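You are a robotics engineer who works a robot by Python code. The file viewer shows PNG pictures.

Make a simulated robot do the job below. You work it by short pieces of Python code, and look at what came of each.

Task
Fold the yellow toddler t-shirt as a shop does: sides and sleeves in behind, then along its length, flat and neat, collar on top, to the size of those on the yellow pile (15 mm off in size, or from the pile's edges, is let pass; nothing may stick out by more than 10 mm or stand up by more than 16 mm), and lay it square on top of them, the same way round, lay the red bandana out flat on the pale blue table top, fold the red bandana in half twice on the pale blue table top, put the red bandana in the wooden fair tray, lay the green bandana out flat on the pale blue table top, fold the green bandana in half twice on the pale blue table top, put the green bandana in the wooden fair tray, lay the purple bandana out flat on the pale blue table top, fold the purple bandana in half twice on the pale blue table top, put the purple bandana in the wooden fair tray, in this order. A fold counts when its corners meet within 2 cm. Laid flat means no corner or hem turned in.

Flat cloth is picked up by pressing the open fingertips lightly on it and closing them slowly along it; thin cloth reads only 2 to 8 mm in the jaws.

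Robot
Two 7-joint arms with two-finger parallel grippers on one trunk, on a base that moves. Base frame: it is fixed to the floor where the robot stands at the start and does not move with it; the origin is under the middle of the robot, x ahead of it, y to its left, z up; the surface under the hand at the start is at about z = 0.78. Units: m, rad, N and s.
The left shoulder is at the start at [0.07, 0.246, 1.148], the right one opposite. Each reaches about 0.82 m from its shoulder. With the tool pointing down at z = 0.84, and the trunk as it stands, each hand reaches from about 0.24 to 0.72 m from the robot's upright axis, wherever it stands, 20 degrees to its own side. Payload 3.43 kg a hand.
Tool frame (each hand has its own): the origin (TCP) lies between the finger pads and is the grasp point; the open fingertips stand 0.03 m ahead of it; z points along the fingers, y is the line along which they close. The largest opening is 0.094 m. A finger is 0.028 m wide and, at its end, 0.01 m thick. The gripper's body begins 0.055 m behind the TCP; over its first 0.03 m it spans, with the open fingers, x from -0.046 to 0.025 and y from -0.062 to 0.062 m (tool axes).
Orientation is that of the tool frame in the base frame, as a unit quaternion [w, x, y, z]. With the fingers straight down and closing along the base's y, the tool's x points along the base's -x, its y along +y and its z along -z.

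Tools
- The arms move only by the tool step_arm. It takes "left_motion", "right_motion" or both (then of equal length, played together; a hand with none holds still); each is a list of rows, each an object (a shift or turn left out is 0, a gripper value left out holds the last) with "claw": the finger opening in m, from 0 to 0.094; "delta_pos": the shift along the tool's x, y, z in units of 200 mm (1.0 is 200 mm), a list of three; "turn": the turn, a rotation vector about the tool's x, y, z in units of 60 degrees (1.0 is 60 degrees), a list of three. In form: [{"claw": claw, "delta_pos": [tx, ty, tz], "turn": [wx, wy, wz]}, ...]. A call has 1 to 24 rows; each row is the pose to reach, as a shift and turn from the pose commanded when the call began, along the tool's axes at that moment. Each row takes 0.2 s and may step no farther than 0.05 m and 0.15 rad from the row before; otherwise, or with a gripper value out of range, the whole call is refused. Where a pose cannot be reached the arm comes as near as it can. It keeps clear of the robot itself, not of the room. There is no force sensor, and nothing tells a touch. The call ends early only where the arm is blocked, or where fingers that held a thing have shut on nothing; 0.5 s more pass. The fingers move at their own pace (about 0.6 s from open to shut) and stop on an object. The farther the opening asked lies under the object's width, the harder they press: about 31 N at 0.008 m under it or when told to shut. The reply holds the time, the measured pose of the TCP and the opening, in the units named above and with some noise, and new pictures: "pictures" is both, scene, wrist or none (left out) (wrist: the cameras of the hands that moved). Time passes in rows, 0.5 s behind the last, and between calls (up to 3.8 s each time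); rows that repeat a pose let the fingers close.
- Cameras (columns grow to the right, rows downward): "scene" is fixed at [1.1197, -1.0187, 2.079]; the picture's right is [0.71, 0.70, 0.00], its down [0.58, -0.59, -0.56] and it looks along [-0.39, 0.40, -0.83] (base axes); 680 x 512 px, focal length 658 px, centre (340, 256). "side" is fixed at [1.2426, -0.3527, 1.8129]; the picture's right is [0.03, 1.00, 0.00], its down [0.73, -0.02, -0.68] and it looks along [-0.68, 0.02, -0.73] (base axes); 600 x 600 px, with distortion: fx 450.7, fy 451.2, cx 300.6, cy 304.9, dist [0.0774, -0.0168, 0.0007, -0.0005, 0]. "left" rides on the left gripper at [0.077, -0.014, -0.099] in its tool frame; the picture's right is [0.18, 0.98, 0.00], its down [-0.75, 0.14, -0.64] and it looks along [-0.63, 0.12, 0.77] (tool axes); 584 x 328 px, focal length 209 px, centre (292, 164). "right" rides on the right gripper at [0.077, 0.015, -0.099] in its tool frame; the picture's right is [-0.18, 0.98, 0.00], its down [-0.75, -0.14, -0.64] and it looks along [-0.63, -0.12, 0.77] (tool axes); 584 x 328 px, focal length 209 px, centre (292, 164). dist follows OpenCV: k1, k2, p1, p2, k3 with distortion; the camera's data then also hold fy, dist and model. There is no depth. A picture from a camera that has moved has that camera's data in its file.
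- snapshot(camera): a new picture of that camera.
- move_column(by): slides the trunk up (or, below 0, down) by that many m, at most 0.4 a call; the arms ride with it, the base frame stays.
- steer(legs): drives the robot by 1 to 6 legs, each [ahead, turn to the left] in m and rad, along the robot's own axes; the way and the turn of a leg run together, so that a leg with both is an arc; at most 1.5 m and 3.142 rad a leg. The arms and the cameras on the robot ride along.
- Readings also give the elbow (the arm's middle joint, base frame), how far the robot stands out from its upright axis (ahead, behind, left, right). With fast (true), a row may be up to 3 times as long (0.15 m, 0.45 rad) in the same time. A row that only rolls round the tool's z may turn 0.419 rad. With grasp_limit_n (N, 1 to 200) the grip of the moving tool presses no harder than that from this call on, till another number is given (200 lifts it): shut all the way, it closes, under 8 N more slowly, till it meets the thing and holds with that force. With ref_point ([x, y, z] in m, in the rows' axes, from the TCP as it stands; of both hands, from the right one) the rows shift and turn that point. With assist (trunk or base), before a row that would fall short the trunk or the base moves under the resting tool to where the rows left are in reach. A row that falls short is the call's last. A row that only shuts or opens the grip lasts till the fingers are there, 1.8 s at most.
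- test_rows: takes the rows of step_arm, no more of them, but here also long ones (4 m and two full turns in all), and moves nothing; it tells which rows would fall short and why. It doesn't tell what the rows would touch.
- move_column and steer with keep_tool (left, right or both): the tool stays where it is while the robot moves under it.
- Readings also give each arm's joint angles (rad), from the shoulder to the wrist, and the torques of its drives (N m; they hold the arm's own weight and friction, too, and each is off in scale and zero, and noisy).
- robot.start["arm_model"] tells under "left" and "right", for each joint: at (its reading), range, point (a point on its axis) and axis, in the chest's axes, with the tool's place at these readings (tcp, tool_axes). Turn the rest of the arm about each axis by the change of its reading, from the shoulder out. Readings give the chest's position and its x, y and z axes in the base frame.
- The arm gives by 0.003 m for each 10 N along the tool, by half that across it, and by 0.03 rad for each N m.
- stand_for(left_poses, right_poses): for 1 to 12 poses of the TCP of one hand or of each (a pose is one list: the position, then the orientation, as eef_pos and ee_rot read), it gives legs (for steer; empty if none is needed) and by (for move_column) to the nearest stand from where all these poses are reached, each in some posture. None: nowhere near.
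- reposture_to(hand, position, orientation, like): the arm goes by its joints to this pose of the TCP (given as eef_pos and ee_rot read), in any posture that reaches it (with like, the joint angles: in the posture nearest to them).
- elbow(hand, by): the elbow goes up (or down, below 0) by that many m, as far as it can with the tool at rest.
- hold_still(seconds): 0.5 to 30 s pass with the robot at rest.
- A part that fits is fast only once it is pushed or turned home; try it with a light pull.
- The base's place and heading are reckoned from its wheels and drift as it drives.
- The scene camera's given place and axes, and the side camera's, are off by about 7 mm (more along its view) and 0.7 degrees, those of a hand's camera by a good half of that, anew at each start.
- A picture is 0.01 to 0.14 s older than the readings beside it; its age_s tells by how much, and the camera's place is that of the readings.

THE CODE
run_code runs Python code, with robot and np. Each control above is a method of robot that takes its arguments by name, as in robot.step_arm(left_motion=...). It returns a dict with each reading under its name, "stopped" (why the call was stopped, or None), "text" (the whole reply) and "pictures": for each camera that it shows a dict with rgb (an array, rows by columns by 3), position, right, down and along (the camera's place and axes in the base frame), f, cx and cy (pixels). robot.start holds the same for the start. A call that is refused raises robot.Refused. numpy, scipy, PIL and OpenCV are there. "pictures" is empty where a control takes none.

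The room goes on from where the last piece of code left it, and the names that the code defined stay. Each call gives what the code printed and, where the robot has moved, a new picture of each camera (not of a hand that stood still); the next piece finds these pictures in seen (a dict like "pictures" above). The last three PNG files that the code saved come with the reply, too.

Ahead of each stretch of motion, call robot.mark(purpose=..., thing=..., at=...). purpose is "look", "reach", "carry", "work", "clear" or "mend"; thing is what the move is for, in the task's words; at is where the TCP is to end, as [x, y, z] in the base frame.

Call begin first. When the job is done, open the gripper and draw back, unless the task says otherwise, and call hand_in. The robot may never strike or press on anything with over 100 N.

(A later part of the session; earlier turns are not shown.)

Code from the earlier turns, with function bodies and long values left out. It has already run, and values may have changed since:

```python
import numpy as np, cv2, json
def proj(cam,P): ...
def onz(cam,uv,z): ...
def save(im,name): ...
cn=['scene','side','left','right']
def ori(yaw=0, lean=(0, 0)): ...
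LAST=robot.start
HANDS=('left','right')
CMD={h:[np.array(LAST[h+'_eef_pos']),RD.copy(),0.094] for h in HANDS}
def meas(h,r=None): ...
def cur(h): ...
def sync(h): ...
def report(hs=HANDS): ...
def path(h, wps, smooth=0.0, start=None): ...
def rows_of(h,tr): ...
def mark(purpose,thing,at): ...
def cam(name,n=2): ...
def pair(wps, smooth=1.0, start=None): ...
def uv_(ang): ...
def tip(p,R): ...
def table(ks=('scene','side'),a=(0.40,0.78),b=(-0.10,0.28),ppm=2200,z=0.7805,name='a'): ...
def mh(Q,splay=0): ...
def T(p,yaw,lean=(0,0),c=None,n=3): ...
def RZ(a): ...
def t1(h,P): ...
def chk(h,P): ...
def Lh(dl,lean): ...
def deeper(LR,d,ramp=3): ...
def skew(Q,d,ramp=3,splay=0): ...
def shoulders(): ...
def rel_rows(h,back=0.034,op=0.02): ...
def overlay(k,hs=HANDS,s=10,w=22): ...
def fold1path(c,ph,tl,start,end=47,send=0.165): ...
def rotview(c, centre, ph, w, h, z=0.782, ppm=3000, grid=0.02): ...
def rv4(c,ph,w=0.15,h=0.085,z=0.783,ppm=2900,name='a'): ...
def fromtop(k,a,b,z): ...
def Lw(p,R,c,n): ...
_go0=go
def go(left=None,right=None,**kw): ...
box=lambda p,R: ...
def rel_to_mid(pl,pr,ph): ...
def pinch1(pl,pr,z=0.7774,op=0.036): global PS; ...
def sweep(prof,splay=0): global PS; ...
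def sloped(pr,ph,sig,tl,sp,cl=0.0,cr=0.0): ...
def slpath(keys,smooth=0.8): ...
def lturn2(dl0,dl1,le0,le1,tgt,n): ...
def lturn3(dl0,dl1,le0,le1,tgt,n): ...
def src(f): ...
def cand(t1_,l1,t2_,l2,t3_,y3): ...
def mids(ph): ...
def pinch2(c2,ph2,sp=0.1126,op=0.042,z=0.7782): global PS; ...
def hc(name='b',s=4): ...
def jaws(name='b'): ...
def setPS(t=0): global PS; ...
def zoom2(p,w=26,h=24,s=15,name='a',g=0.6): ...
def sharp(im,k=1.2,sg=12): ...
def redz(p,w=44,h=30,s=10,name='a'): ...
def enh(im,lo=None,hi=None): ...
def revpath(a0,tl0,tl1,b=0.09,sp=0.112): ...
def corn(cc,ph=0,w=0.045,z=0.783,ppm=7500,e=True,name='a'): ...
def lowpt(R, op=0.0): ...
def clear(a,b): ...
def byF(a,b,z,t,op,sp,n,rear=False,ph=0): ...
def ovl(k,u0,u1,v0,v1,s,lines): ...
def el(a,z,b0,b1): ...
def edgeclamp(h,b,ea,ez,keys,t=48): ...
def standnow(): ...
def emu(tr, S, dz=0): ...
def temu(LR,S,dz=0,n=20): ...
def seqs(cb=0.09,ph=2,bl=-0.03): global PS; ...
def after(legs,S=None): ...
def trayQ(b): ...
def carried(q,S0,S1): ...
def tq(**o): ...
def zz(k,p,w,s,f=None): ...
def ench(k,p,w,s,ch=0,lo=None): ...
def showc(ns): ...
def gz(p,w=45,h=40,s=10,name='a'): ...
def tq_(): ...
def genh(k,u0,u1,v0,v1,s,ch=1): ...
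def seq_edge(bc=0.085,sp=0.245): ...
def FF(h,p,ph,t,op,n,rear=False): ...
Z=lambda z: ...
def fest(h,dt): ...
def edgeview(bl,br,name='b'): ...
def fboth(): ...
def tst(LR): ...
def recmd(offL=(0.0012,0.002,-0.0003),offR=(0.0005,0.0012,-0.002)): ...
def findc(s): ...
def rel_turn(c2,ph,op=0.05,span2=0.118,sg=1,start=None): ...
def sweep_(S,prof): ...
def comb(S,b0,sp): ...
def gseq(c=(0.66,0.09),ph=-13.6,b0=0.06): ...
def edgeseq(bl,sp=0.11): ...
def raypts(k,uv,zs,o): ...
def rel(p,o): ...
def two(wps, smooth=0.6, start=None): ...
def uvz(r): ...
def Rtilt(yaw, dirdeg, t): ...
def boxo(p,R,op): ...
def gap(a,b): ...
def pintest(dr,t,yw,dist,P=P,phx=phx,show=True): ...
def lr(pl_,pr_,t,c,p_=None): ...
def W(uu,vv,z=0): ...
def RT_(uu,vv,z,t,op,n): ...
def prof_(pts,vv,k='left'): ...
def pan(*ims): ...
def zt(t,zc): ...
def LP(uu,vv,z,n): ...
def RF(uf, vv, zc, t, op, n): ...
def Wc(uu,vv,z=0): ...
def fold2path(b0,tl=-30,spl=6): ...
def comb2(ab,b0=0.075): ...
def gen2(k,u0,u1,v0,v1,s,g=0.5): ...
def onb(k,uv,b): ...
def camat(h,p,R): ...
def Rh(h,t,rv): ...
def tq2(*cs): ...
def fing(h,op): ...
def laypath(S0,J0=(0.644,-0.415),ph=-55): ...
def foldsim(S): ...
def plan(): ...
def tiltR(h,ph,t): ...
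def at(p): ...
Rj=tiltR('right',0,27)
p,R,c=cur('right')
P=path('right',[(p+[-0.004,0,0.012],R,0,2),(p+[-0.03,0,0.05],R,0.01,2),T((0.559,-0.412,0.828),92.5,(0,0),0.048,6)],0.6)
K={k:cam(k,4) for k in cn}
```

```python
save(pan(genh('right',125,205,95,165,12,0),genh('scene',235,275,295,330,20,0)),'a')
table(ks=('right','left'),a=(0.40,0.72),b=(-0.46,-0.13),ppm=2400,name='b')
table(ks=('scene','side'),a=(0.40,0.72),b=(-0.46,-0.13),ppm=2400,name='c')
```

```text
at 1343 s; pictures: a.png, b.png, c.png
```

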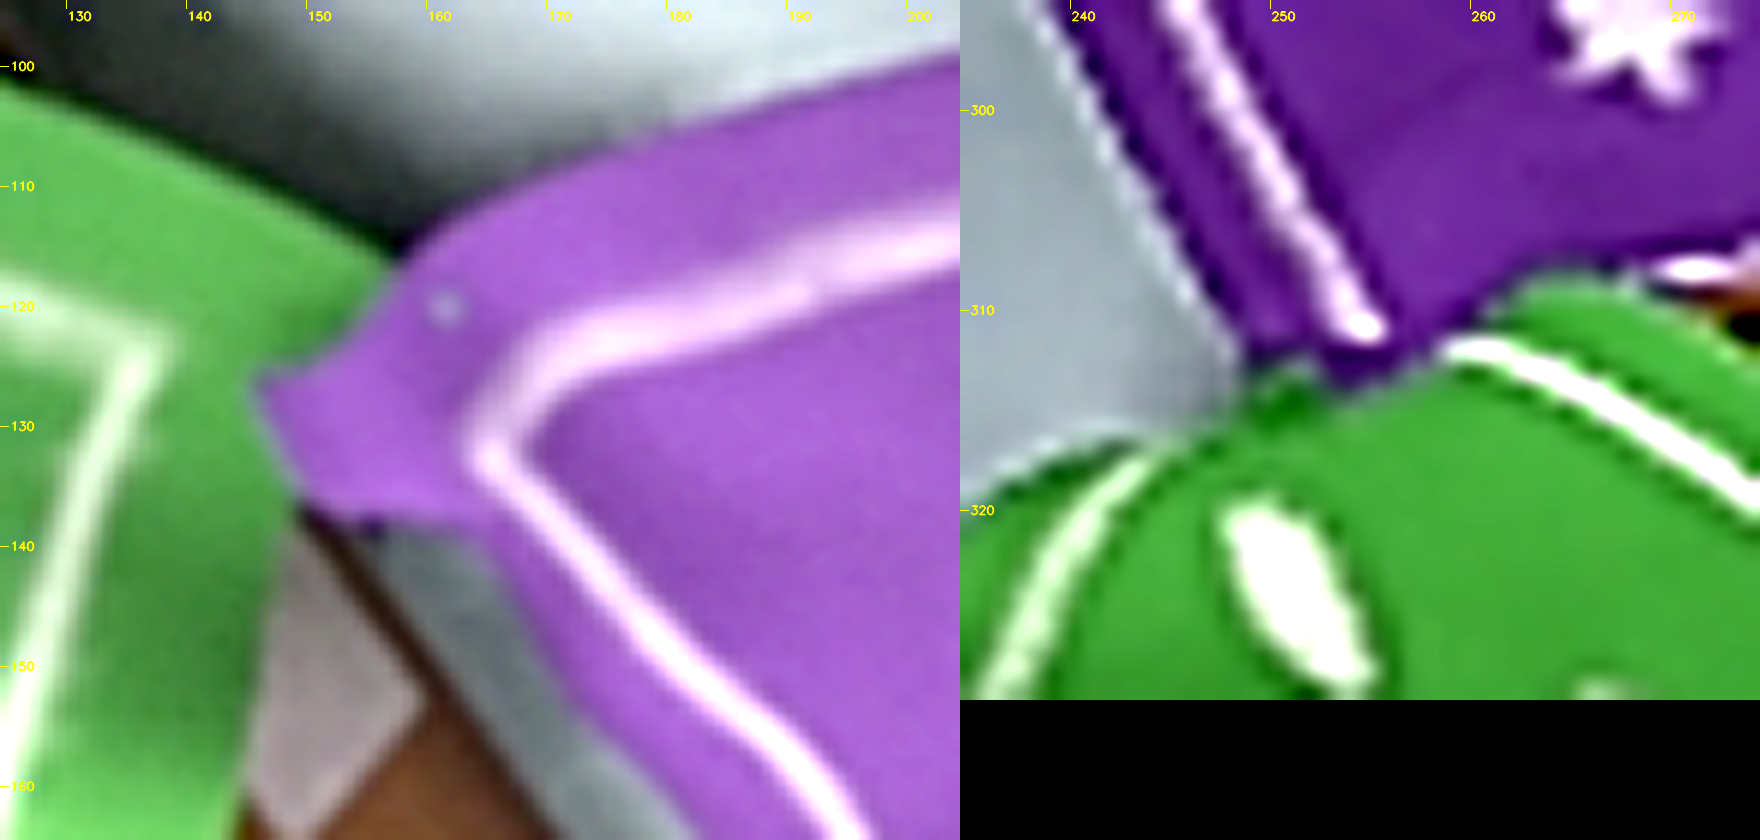

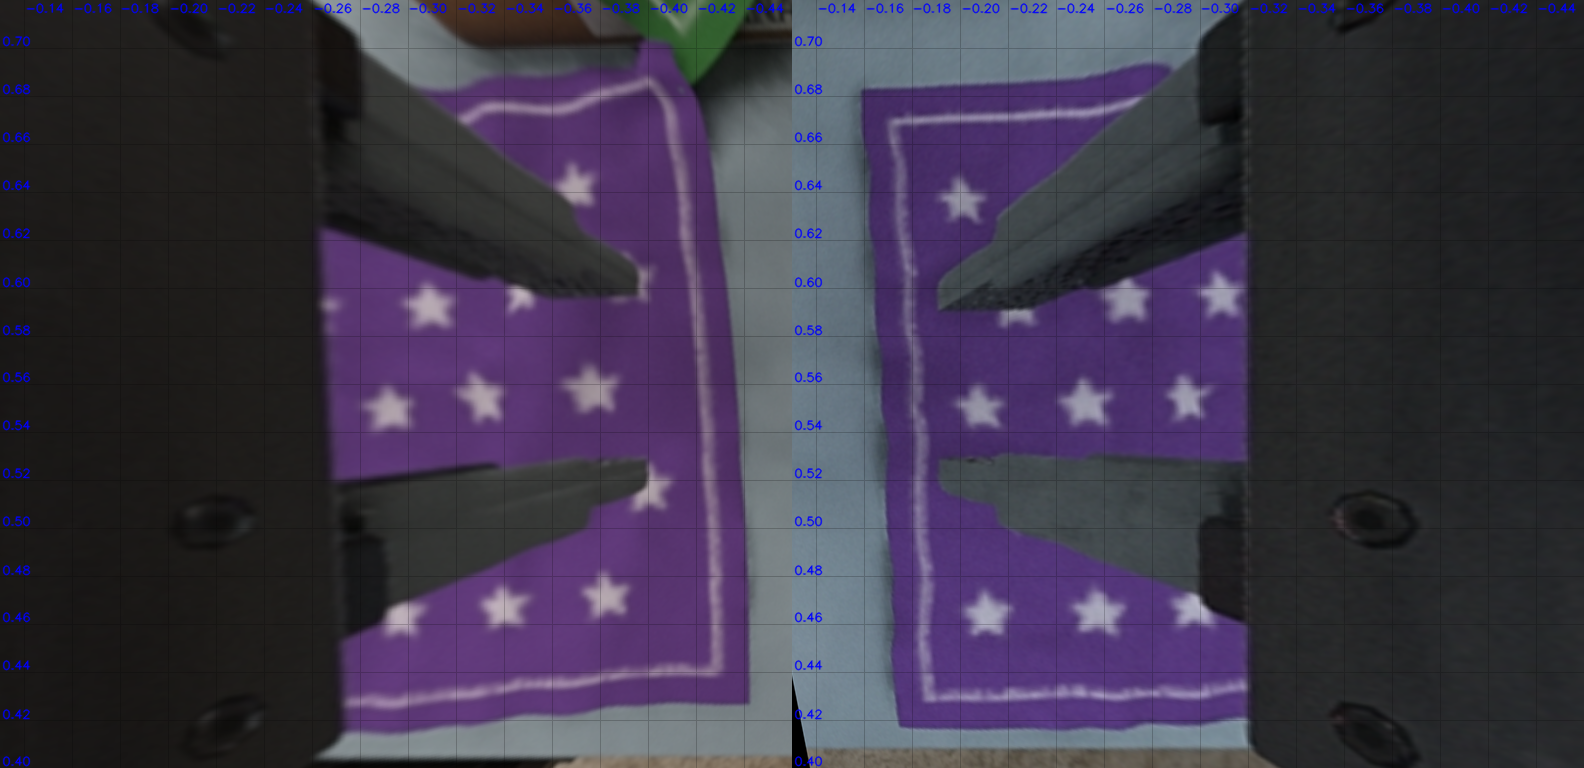

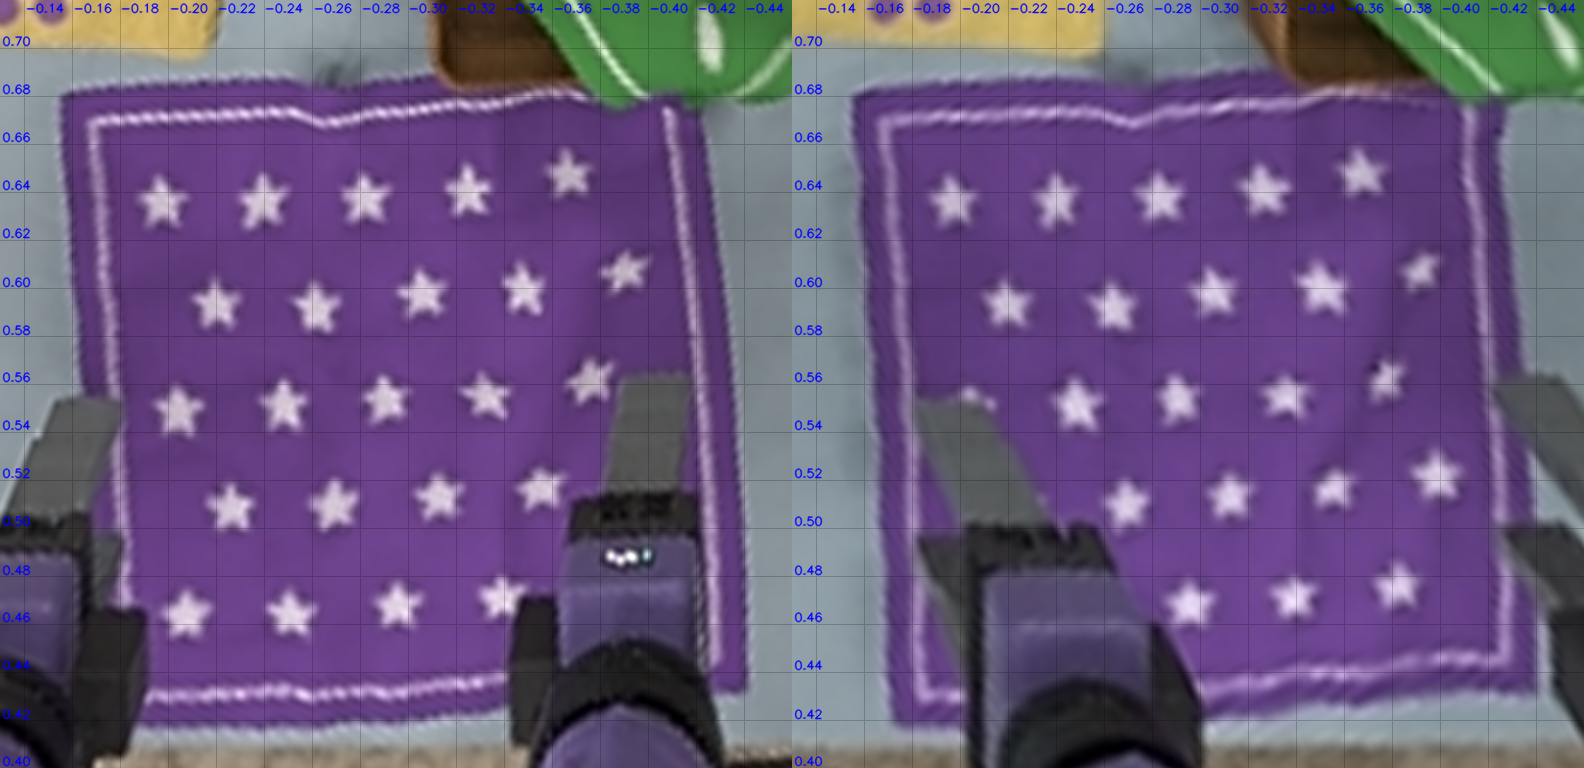

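```python
print(tq(right=(165.5,132.5),scene=(255.2,312)),tq(right=(165.5,132.5),side=(184.8,352.8)),tq(right=(146.5,127),scene=(253.8,314.5)),tq(right=(157.5,117),scene=(249.5,313)))
# reference on flat cloth: the near right border corner
print(tq(right=(437,66.5),scene=proj(K['scene'],np.array([0.4455,-0.429,0.7805]))),onz(K['right'],np.array([437,66.5]),0.7805))
```

```text
(array([ 0.6791, -0.4077,  0.7894]), [1.8, 1.8]) (array([ 0.68  , -0.4059,  0.7886]), [0.6, 0.6]) (array([ 0.6884, -0.4154,  0.795 ]), [0.8, 0.8]) (array([ 0.6776, -0.422 ,  0.7896]), [0.1, 0.1])
(array([ 0.4369, -0.4278,  0.7715]), [1.6, 1.6]) [ 0.44057956 -0.42999574  0.7805    ]
at 1343 s; pictures: none, as the robot has not moved
```

```python
Ks=K;K=dict(K);K['right']=dict(K['right']);K['right']['position']=K['right']['position']+[0.0037,0,0]
print(tq(right=(165.5,132.5),scene=(255.2,312)),tq(right=(165.5,132.5),side=(184.8,352.8)),tq(right=(146.5,127),scene=(253.8,314.5)),tq(right=(157.5,117),scene=(249.5,313)))
print(tq(scene=(255.2,312),side=(184.8,352.8)))
K=Ks
for z in (0.785,0.79,0.795,0.80,0.805): print(z,onz(K['right'],np.array([146.5,127]),z).round(4),onz(K['right'],np.array([165.5,132.5]),z).round(4))
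```

```text
(array([ 0.6808, -0.4084,  0.7919]), [1.2, 1.2]) (array([ 0.6816, -0.4059,  0.7903]), [0.5, 0.5]) (array([ 0.69  , -0.416 ,  0.7974]), [1.2, 1.2]) (array([ 0.6793, -0.4226,  0.7922]), [0.3, 0.3])
(array([ 0.6774, -0.409 ,  0.7842]), [0.4, 0.4])
0.785 [ 0.6972 -0.4116  0.785 ] [ 0.6825 -0.4036  0.785 ]
0.79 [ 0.6928 -0.4139  0.79  ] [ 0.6785 -0.4061  0.79  ]
0.795 [ 0.6885 -0.4162  0.795 ] [ 0.6746 -0.4087  0.795 ]
0.8 [ 0.6841 -0.4185  0.8   ] [ 0.6706 -0.4112  0.8   ]
0.805 [ 0.6798 -0.4208  0.805 ] [ 0.6667 -0.4137  0.805 ]
at 1343 s; pictures: none, as the robot has not moved
```

```python
for f in [sync,recmd,_go0,rows_of,uv_]: print(src(f))
report()
```

```text
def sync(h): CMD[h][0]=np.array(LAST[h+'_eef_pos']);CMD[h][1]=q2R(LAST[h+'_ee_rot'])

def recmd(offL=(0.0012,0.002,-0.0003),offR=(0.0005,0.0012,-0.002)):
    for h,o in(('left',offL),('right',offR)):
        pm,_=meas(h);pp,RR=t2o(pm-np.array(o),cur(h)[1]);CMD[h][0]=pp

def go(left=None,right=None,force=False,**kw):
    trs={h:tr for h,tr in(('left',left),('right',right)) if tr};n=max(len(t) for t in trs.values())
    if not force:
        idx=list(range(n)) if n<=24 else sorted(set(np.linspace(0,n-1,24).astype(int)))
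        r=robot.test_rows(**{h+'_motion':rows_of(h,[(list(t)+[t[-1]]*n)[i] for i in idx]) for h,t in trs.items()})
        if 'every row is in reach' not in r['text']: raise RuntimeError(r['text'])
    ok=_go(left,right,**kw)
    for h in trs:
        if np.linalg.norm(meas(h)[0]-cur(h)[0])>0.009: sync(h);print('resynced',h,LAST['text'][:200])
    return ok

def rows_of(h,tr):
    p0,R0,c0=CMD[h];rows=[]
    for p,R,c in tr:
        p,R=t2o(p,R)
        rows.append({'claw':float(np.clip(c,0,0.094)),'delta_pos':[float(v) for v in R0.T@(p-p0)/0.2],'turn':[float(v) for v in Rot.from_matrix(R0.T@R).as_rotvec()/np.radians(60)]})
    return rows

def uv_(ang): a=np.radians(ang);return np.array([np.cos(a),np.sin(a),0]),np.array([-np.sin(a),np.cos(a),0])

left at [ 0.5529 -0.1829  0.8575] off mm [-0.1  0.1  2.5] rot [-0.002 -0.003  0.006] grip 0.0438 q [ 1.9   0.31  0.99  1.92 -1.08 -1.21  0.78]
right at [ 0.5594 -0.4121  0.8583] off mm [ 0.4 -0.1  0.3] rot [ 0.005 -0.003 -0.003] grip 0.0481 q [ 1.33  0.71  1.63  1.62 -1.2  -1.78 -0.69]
at 1343 s; pictures: none, as the robot has not moved
```

```python
CMD['left'][0]=np.array(LAST['left_eef_pos'])
pl=np.array([0.549,-0.189]);pr=np.array([0.562,-0.414]);d=pl-pr;ph=np.degrees(np.arctan2(d[1],d[0]))-90;c=(pl+pr)/2;sp=np.linalg.norm(d);op=0.044
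print(ph,c,sp)
Q0=np.array([*c,0.80,ph,sp,0,op]);L0,R0=mh([Q0])
Q=pair([((*c,0.788),ph,sp,0,op,1),((*c,0.7772),ph,sp,0,op,3)],0,start=Q0)
Lp,Rp=mh(Q)
Lp=path('left',[(*L0[0],3)])+Lp;Rp=path('right',[(*R0[0],3)])+Rp
PS=Q[-1].copy()
tq0={h:np.array(LAST[h+'_joint torques']) for h in HANDS}
mark('reach','purple bandana',Rp[-1][0])
go(Lp,Rp)
for h in HANDS: print(h,np.round(np.array(LAST[h+'_joint torques'])-tq0[h],2))
K={k:cam(k,3) for k in cn}
table(ks=('right','left'),a=(0.40,0.72),b=(-0.46,-0.13),ppm=2400,name='b')
```

```text
3.3067464802425235 [ 0.5555 -0.3015] 0.22537524265100636
left at [ 0.5492 -0.1891  0.8111] off mm [ 0.2 -0.1  3.9] rot [ 0.001 -0.003  0.007] grip 0.0435 q [ 1.8   0.24  0.94  1.84 -1.17 -1.14  0.84]
right at [ 0.5624 -0.4132  0.8094] off mm [0.4 0.8 2.2] rot [-0.002  0.001 -0.003] grip 0.0441 q [ 1.23  0.67  1.62  1.54 -1.32 -1.69 -0.77]
left [-1.84 -0.4  -0.25  1.2  -0.06  0.21  0.04]
right [-1.69  0.38 -1.93  0.25 -0.06  0.22 -0.04]
at 1345 s; pictures: scene, right, left, side, b.png
```

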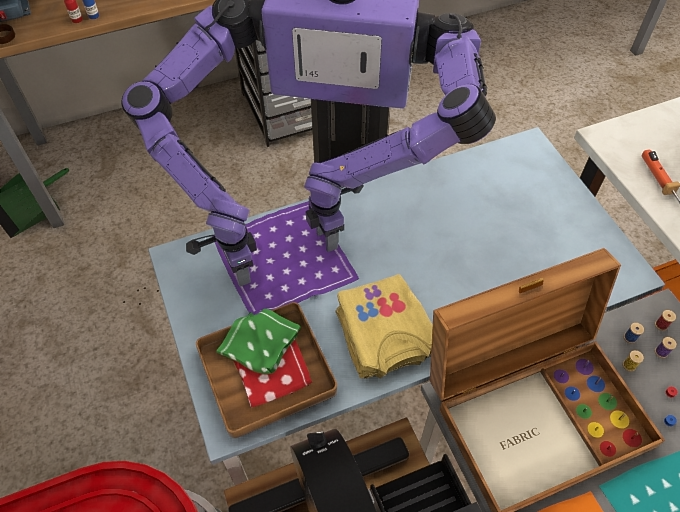

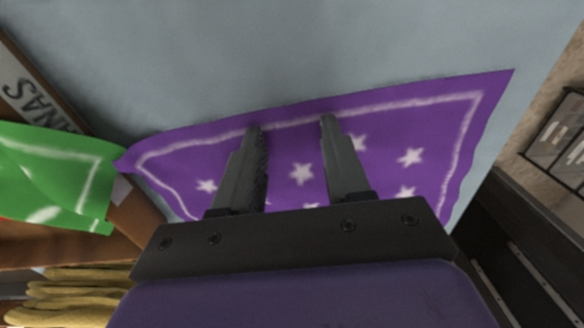

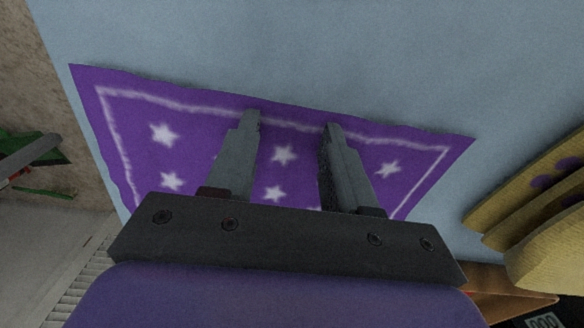

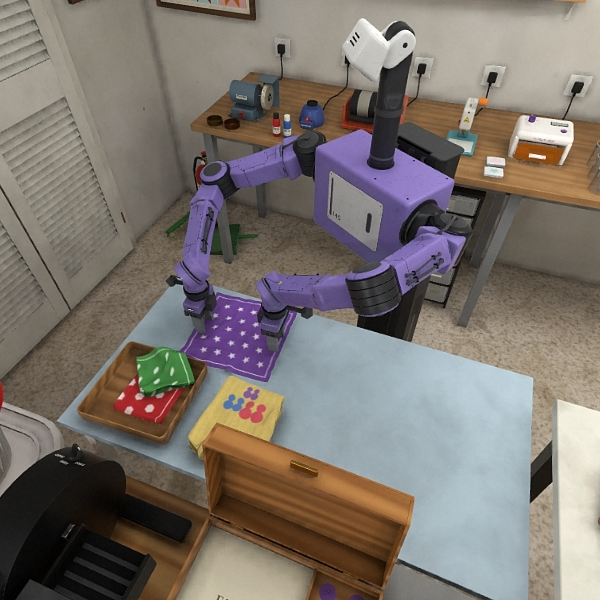

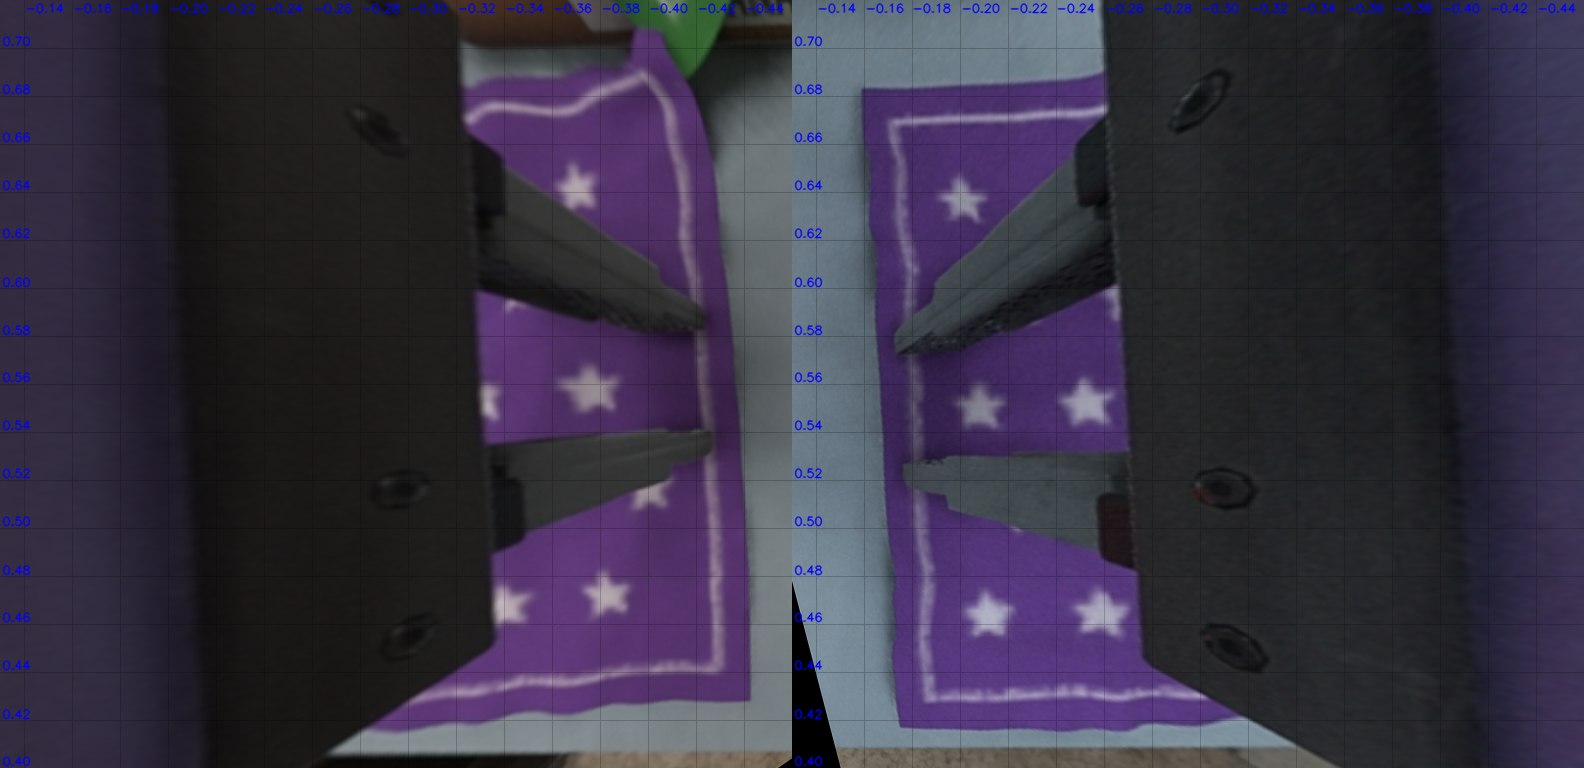

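```python
pL,RL,_=cur('left');pR,RR,_=cur('right')
Lp=path('left',[(pL,RL,0.044,1),(pL,RL,0.0,9)]);Rp=path('right',[(pR-[0,0,0.0013],RR,0.044,1),(pR-[0,0,0.0013],RR,0.0,9)])
mark('work','purple bandana (first fold)',Rp[-1][0])
go(Lp,Rp)
K={k:cam(k,3) for k in cn}
save(np.vstack([cv2.resize(K[k]['rgb'],None,fx=2,fy=2,interpolation=cv2.INTER_CUBIC) for k in('left','right')]),'a')
table(ks=('right','left'),a=(0.40,0.72),b=(-0.46,-0.13),ppm=2400,name='b')
```

```text
left at [ 0.5487 -0.1889  0.8112] off mm [-0.3  0.1  4. ] rot [ 0.001 -0.006  0.007] grip 0.002 q [ 1.8   0.24  0.94  1.84 -1.17 -1.13  0.84]
right at [ 0.562  -0.4126  0.8093] off mm [0.  1.4 3.4] rot [-0.003 -0.005 -0.003] grip 0.002 q [ 1.24  0.67  1.62  1.54 -1.32 -1.68 -0.77]
at 1347 s; pictures: scene, right, left, side, a.png, b.png
```

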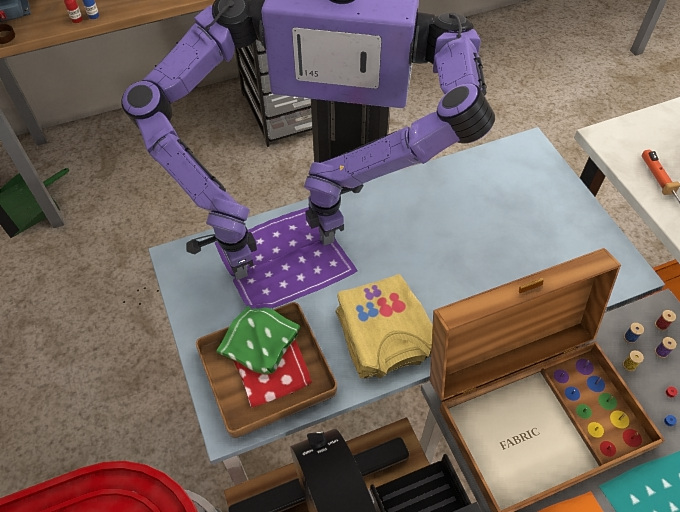

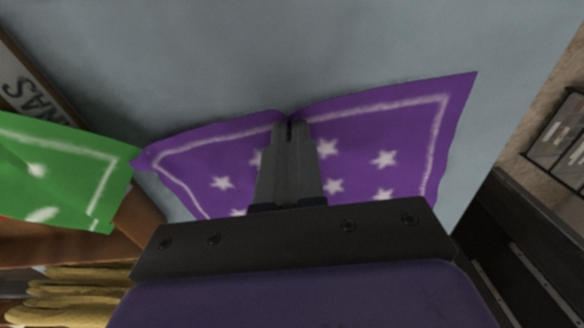

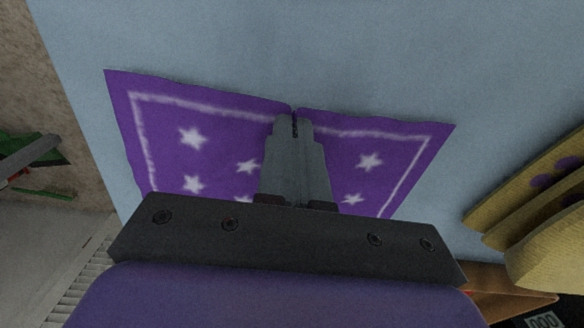

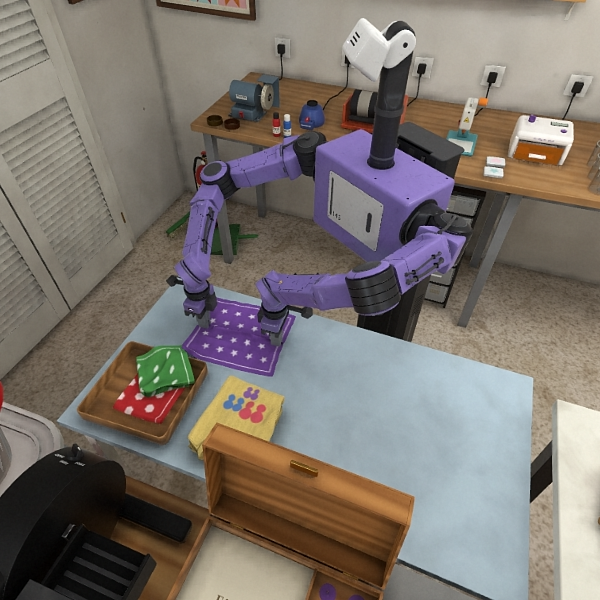

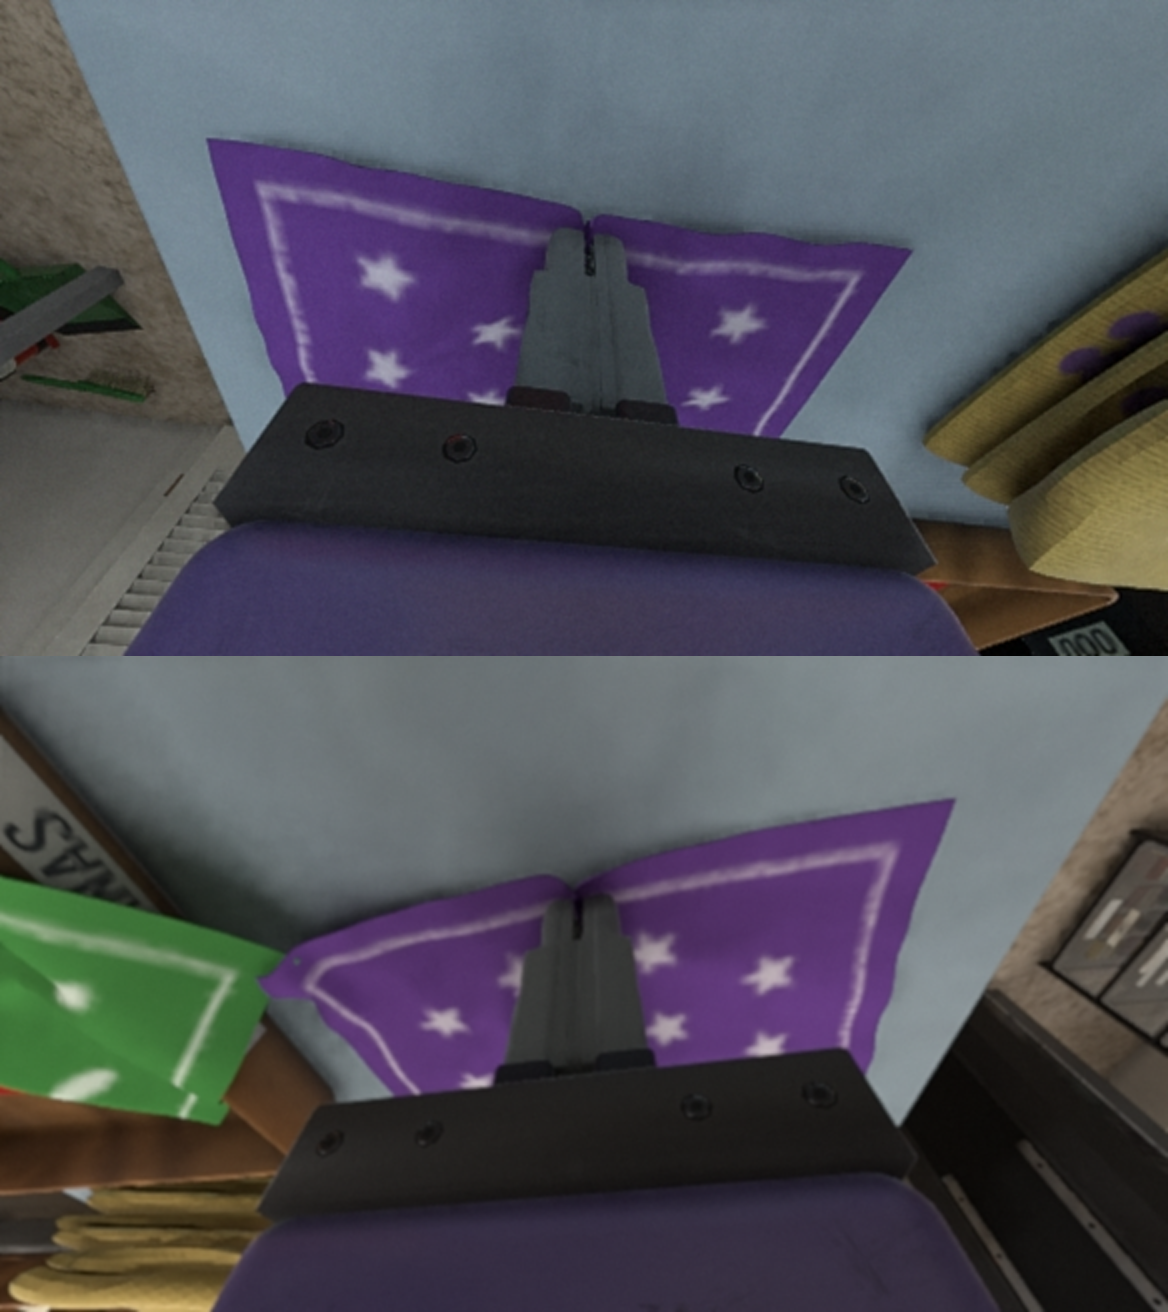

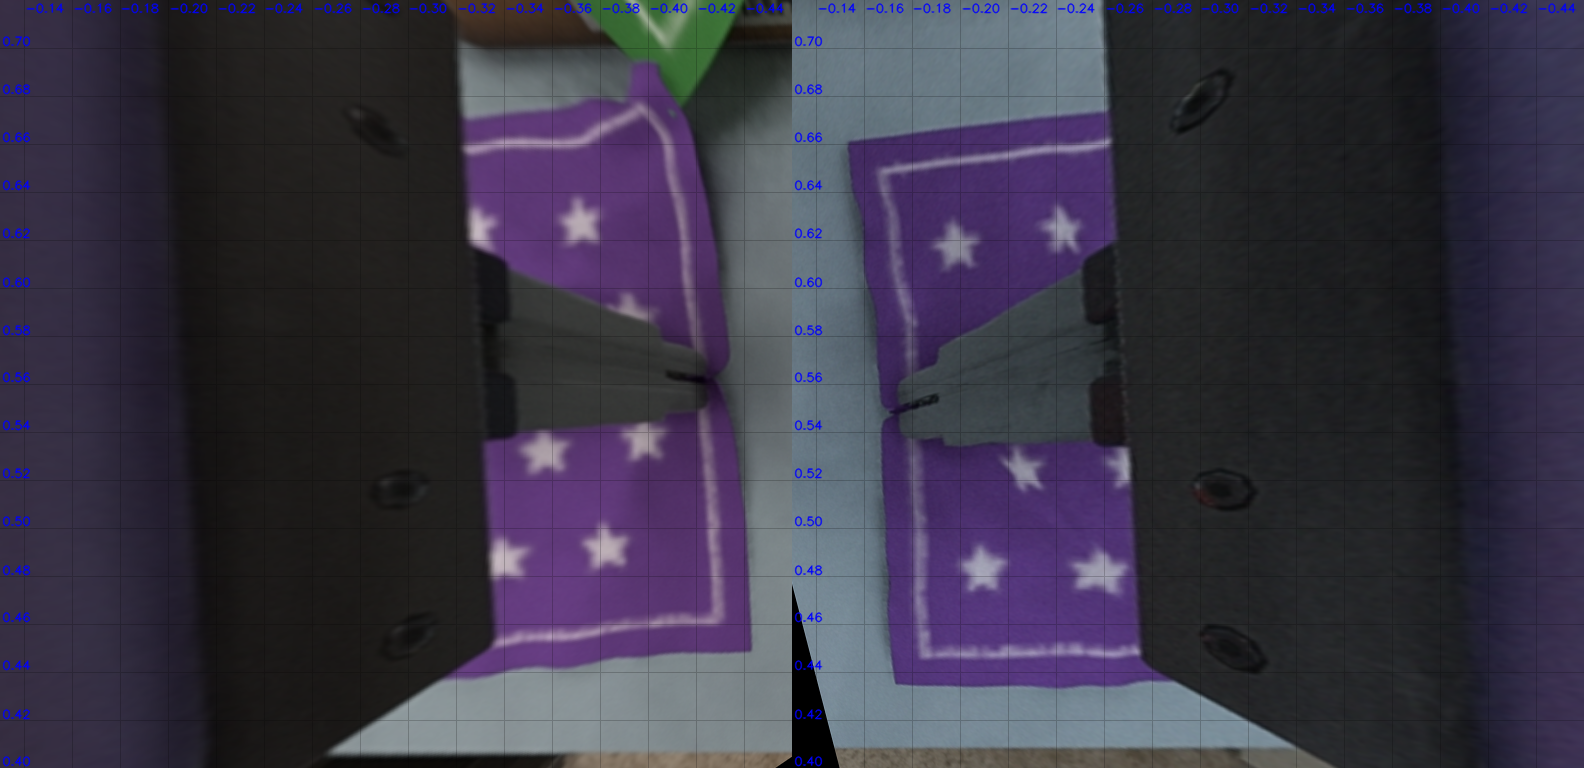

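```python
PS[6]=0;sp=PS[4]
Q=pair([((0.561,-0.3005,0.80),3.3,sp,0,0,2),((0.575,-0.298,0.83),3.2,sp,6,0,2),((0.60,-0.295,0.872),3,sp,17,0,3),((0.635,-0.292,0.903),2.7,sp,33,0,3),((0.67,-0.2905,0.907),2.5,sp,45,0,3),((0.695,-0.2905,0.905),2.5,sp,52,0,3)],0.8)
LR=mh(Q);print(tst(LR),chk('left',LR[0]),chk('right',LR[1]))
mark('work','purple bandana (first fold)',LR[1][-1][0])
go(*LR);PS=Q[-1].copy()
K={k:cam(k,3) for k in cn}
save(np.vstack([cv2.resize(K[k]['rgb'],None,fx=2,fy=2,interpolation=cv2.INTER_CUBIC) for k in('left','right')]),'a')
gz(np.array([0.70,-0.32,0.83]),w=75,h=60,s=6,name='c')
```

```text
every row is in reach [0.016 0.092] [0.016 0.092]
left at [ 0.6657 -0.1782  0.925 ] off mm [-0.8  0.7  1.5] rot [-0.002 -0.001  0.008] grip 0.002 q [ 2.23 -0.05  0.72  1.96 -1.39 -1.5   1.4 ]
right at [ 0.6767 -0.4042  0.9233] off mm [ 0.4 -0.1 -0.2] rot [-0.001  0.002 -0.001] grip 0.002 q [ 1.1   0.78  1.87  1.75 -2.06 -0.87 -0.85]
at 1352 s; pictures: scene, right, left, side, a.png, c.png
```

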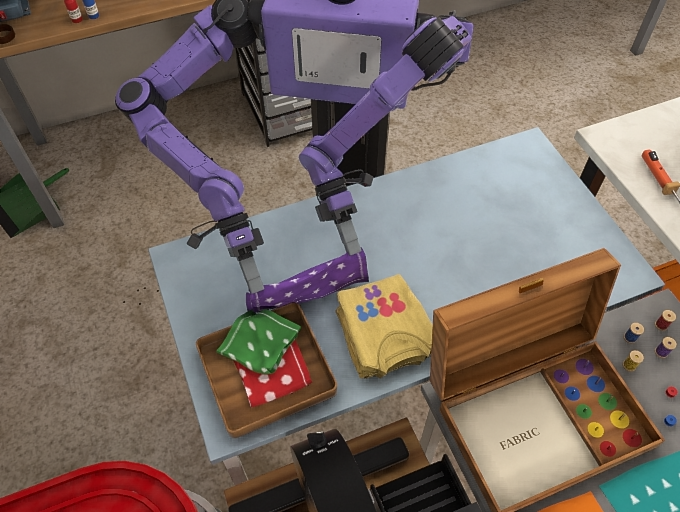

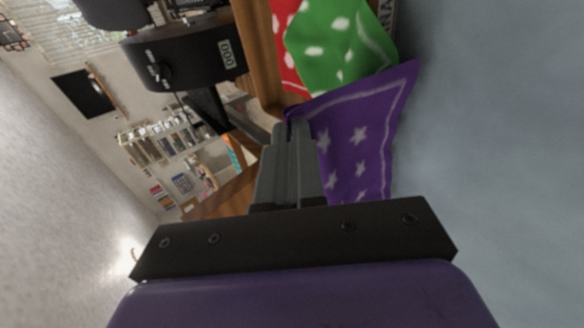

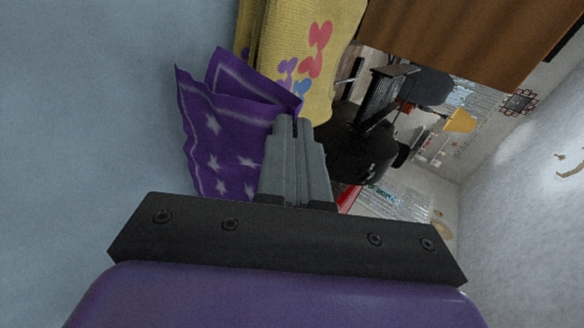

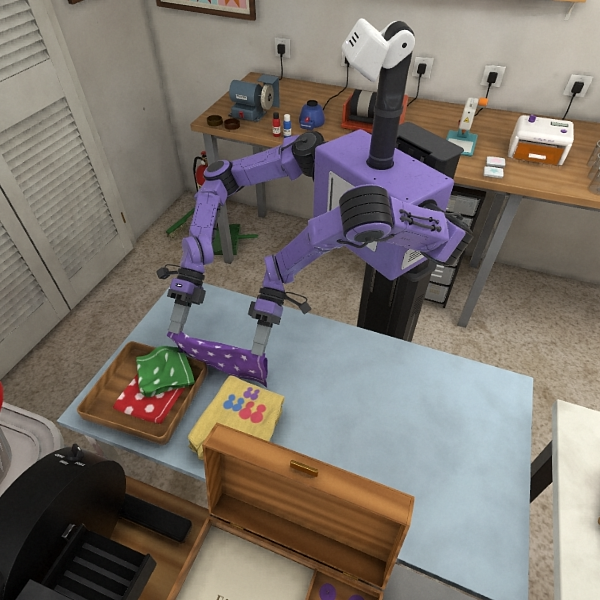

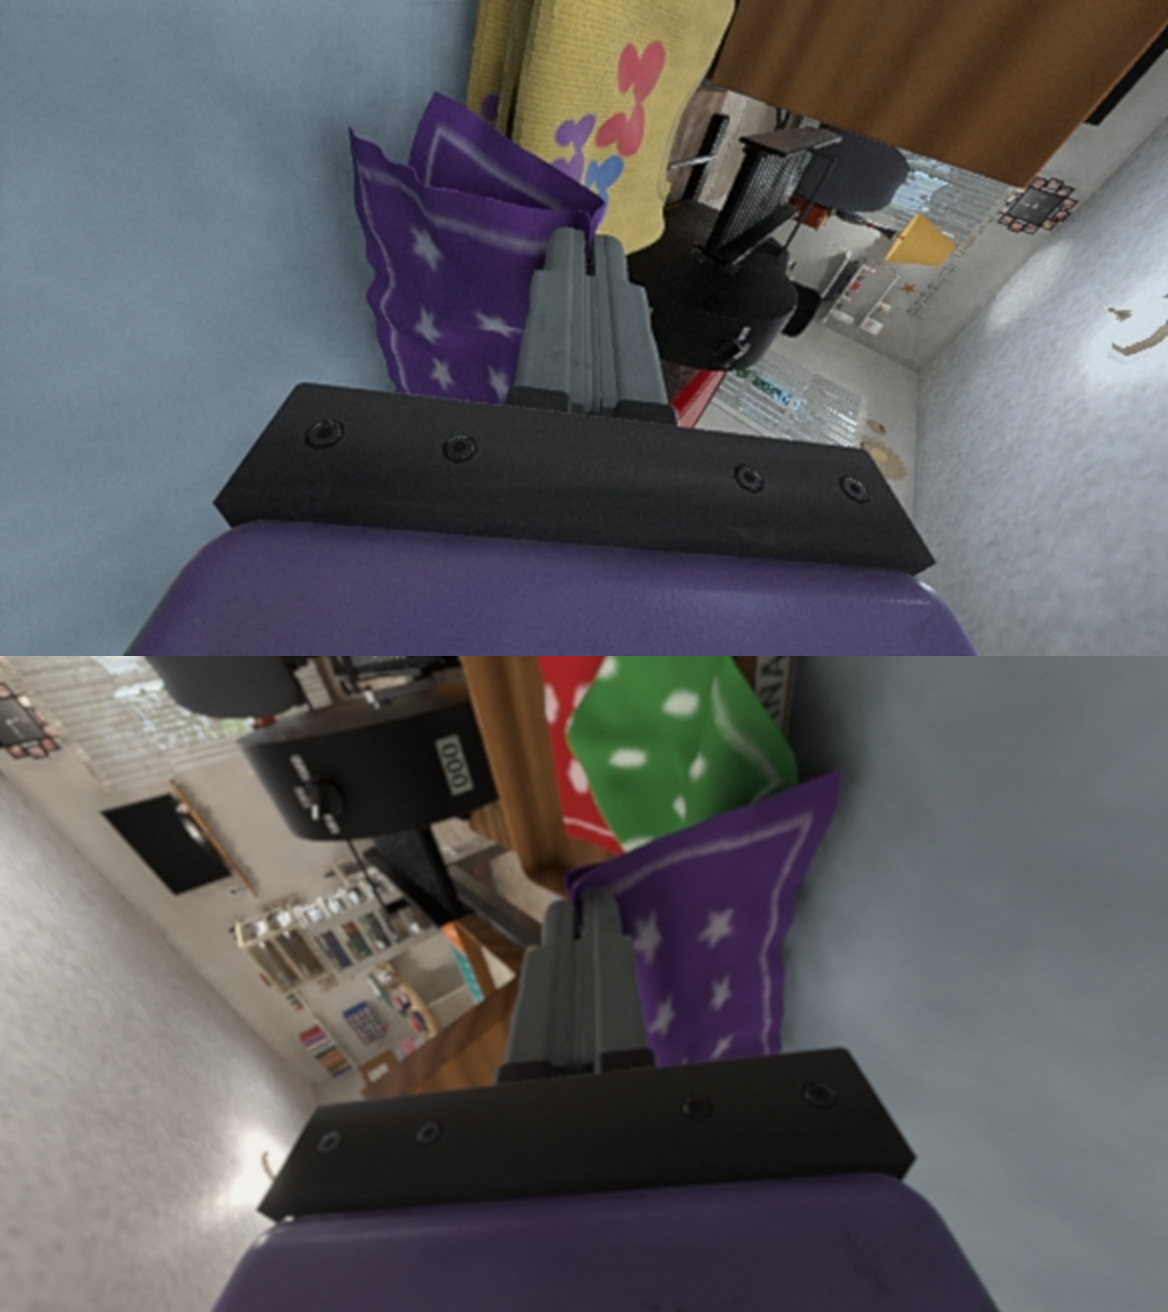

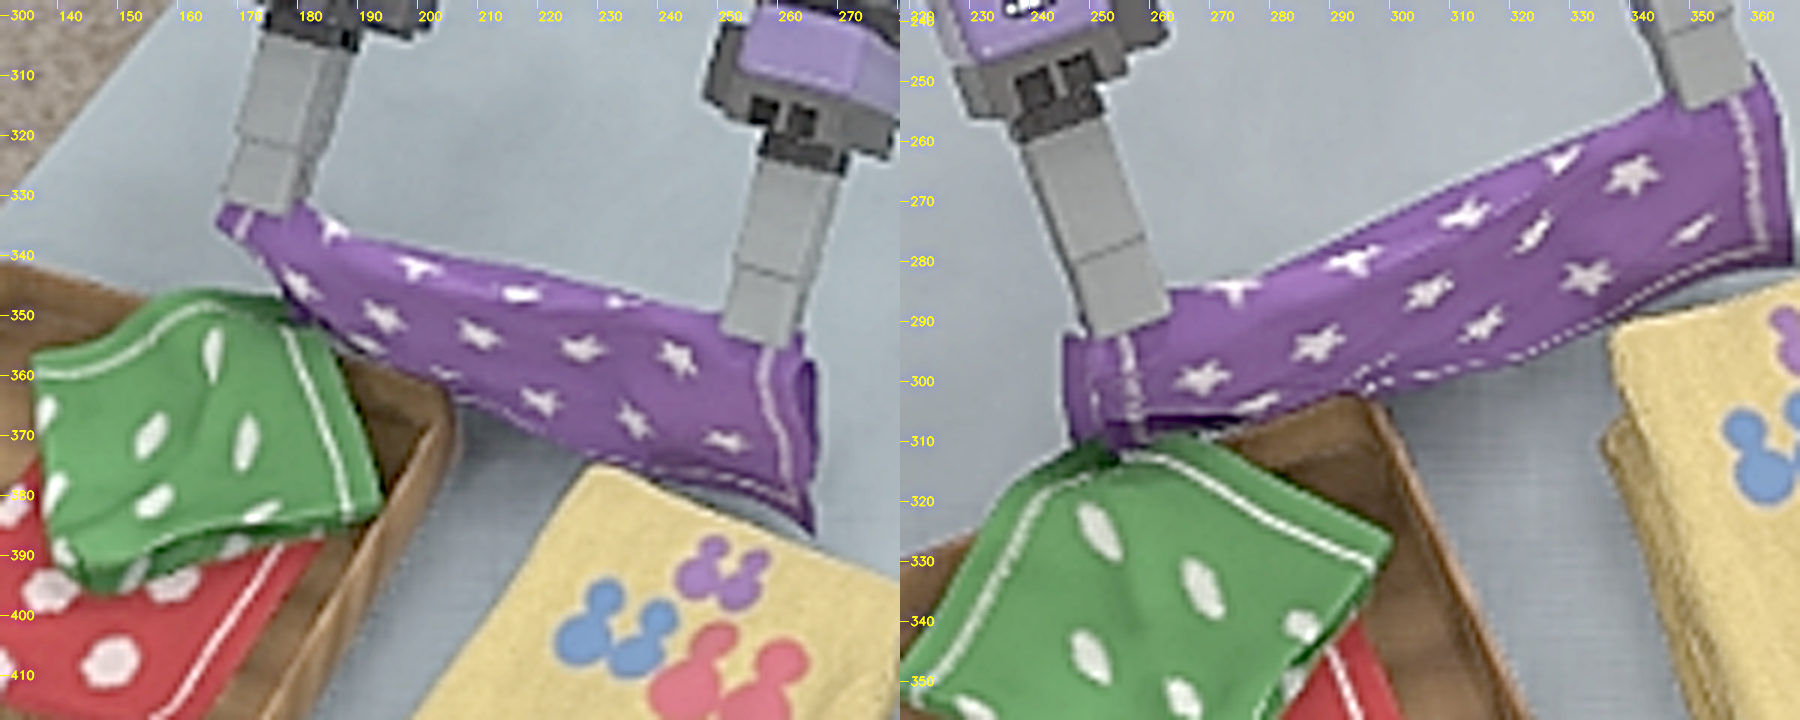

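```python
for z in (0.785,0.79,0.795,0.80,0.805,0.81):
    print(z,'Pc',onz(K['left'],np.array([175.,63.5]),z).round(4),'Pb',onz(K['left'],np.array([217.5,46.5]),z).round(4),'Pd',onz(K['right'],np.array([420,57.5]),z).round(4),'gtip',onz(K['right'],np.array([398,63]),z).round(4))
print(tq(left=(217.5,46.5),side=(266.5,387.5)),tq(left=(217.5,46.5),scene=(367.5,281)))
print([meas(h)[0]+0.03*meas(h)[1][:,2] for h in HANDS])
save(pan(genh('right',330,440,20,130,8,0),genh('left',160,310,30,140,6,0)),'a')
```

```text
0.785 Pc [ 0.6783 -0.1662  0.785 ] Pb [ 0.7214 -0.152   0.785 ] Pd [ 0.6769 -0.4247  0.785 ] gtip [ 0.6945 -0.4183  0.785 ]
0.79 Pc [ 0.6756 -0.1646  0.79  ] Pb [ 0.7176 -0.1508  0.79  ] Pd [ 0.6746 -0.4263  0.79  ] gtip [ 0.6917 -0.4201  0.79  ]
0.795 Pc [ 0.6729 -0.163   0.795 ] Pb [ 0.7137 -0.1495  0.795 ] Pd [ 0.6724 -0.4279  0.795 ] gtip [ 0.689  -0.4219  0.795 ]
0.8 Pc [ 0.6702 -0.1614  0.8   ] Pb [ 0.7099 -0.1483  0.8   ] Pd [ 0.6701 -0.4296  0.8   ] gtip [ 0.6862 -0.4237  0.8   ]
0.805 Pc [ 0.6676 -0.1598  0.805 ] Pb [ 0.7061 -0.1471  0.805 ] Pd [ 0.6678 -0.4312  0.805 ] gtip [ 0.6835 -0.4255  0.805 ]
0.81 Pc [ 0.6649 -0.1582  0.81  ] Pb [ 0.7023 -0.1459  0.81  ] Pd [ 0.6655 -0.4328  0.81  ] gtip [ 0.6807 -0.4273  0.81  ]
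(array([ 0.7082, -0.146 ,  0.8017]), [1.8, 1.8]) (array([ 0.7068, -0.1468,  0.8044]), [0.5, 0.5])
[array([ 0.689305  , -0.17705012,  0.90654967]), array([ 0.70028091, -0.4032169 ,  0.90478583])]
at 1352 s; pictures: a.png
```

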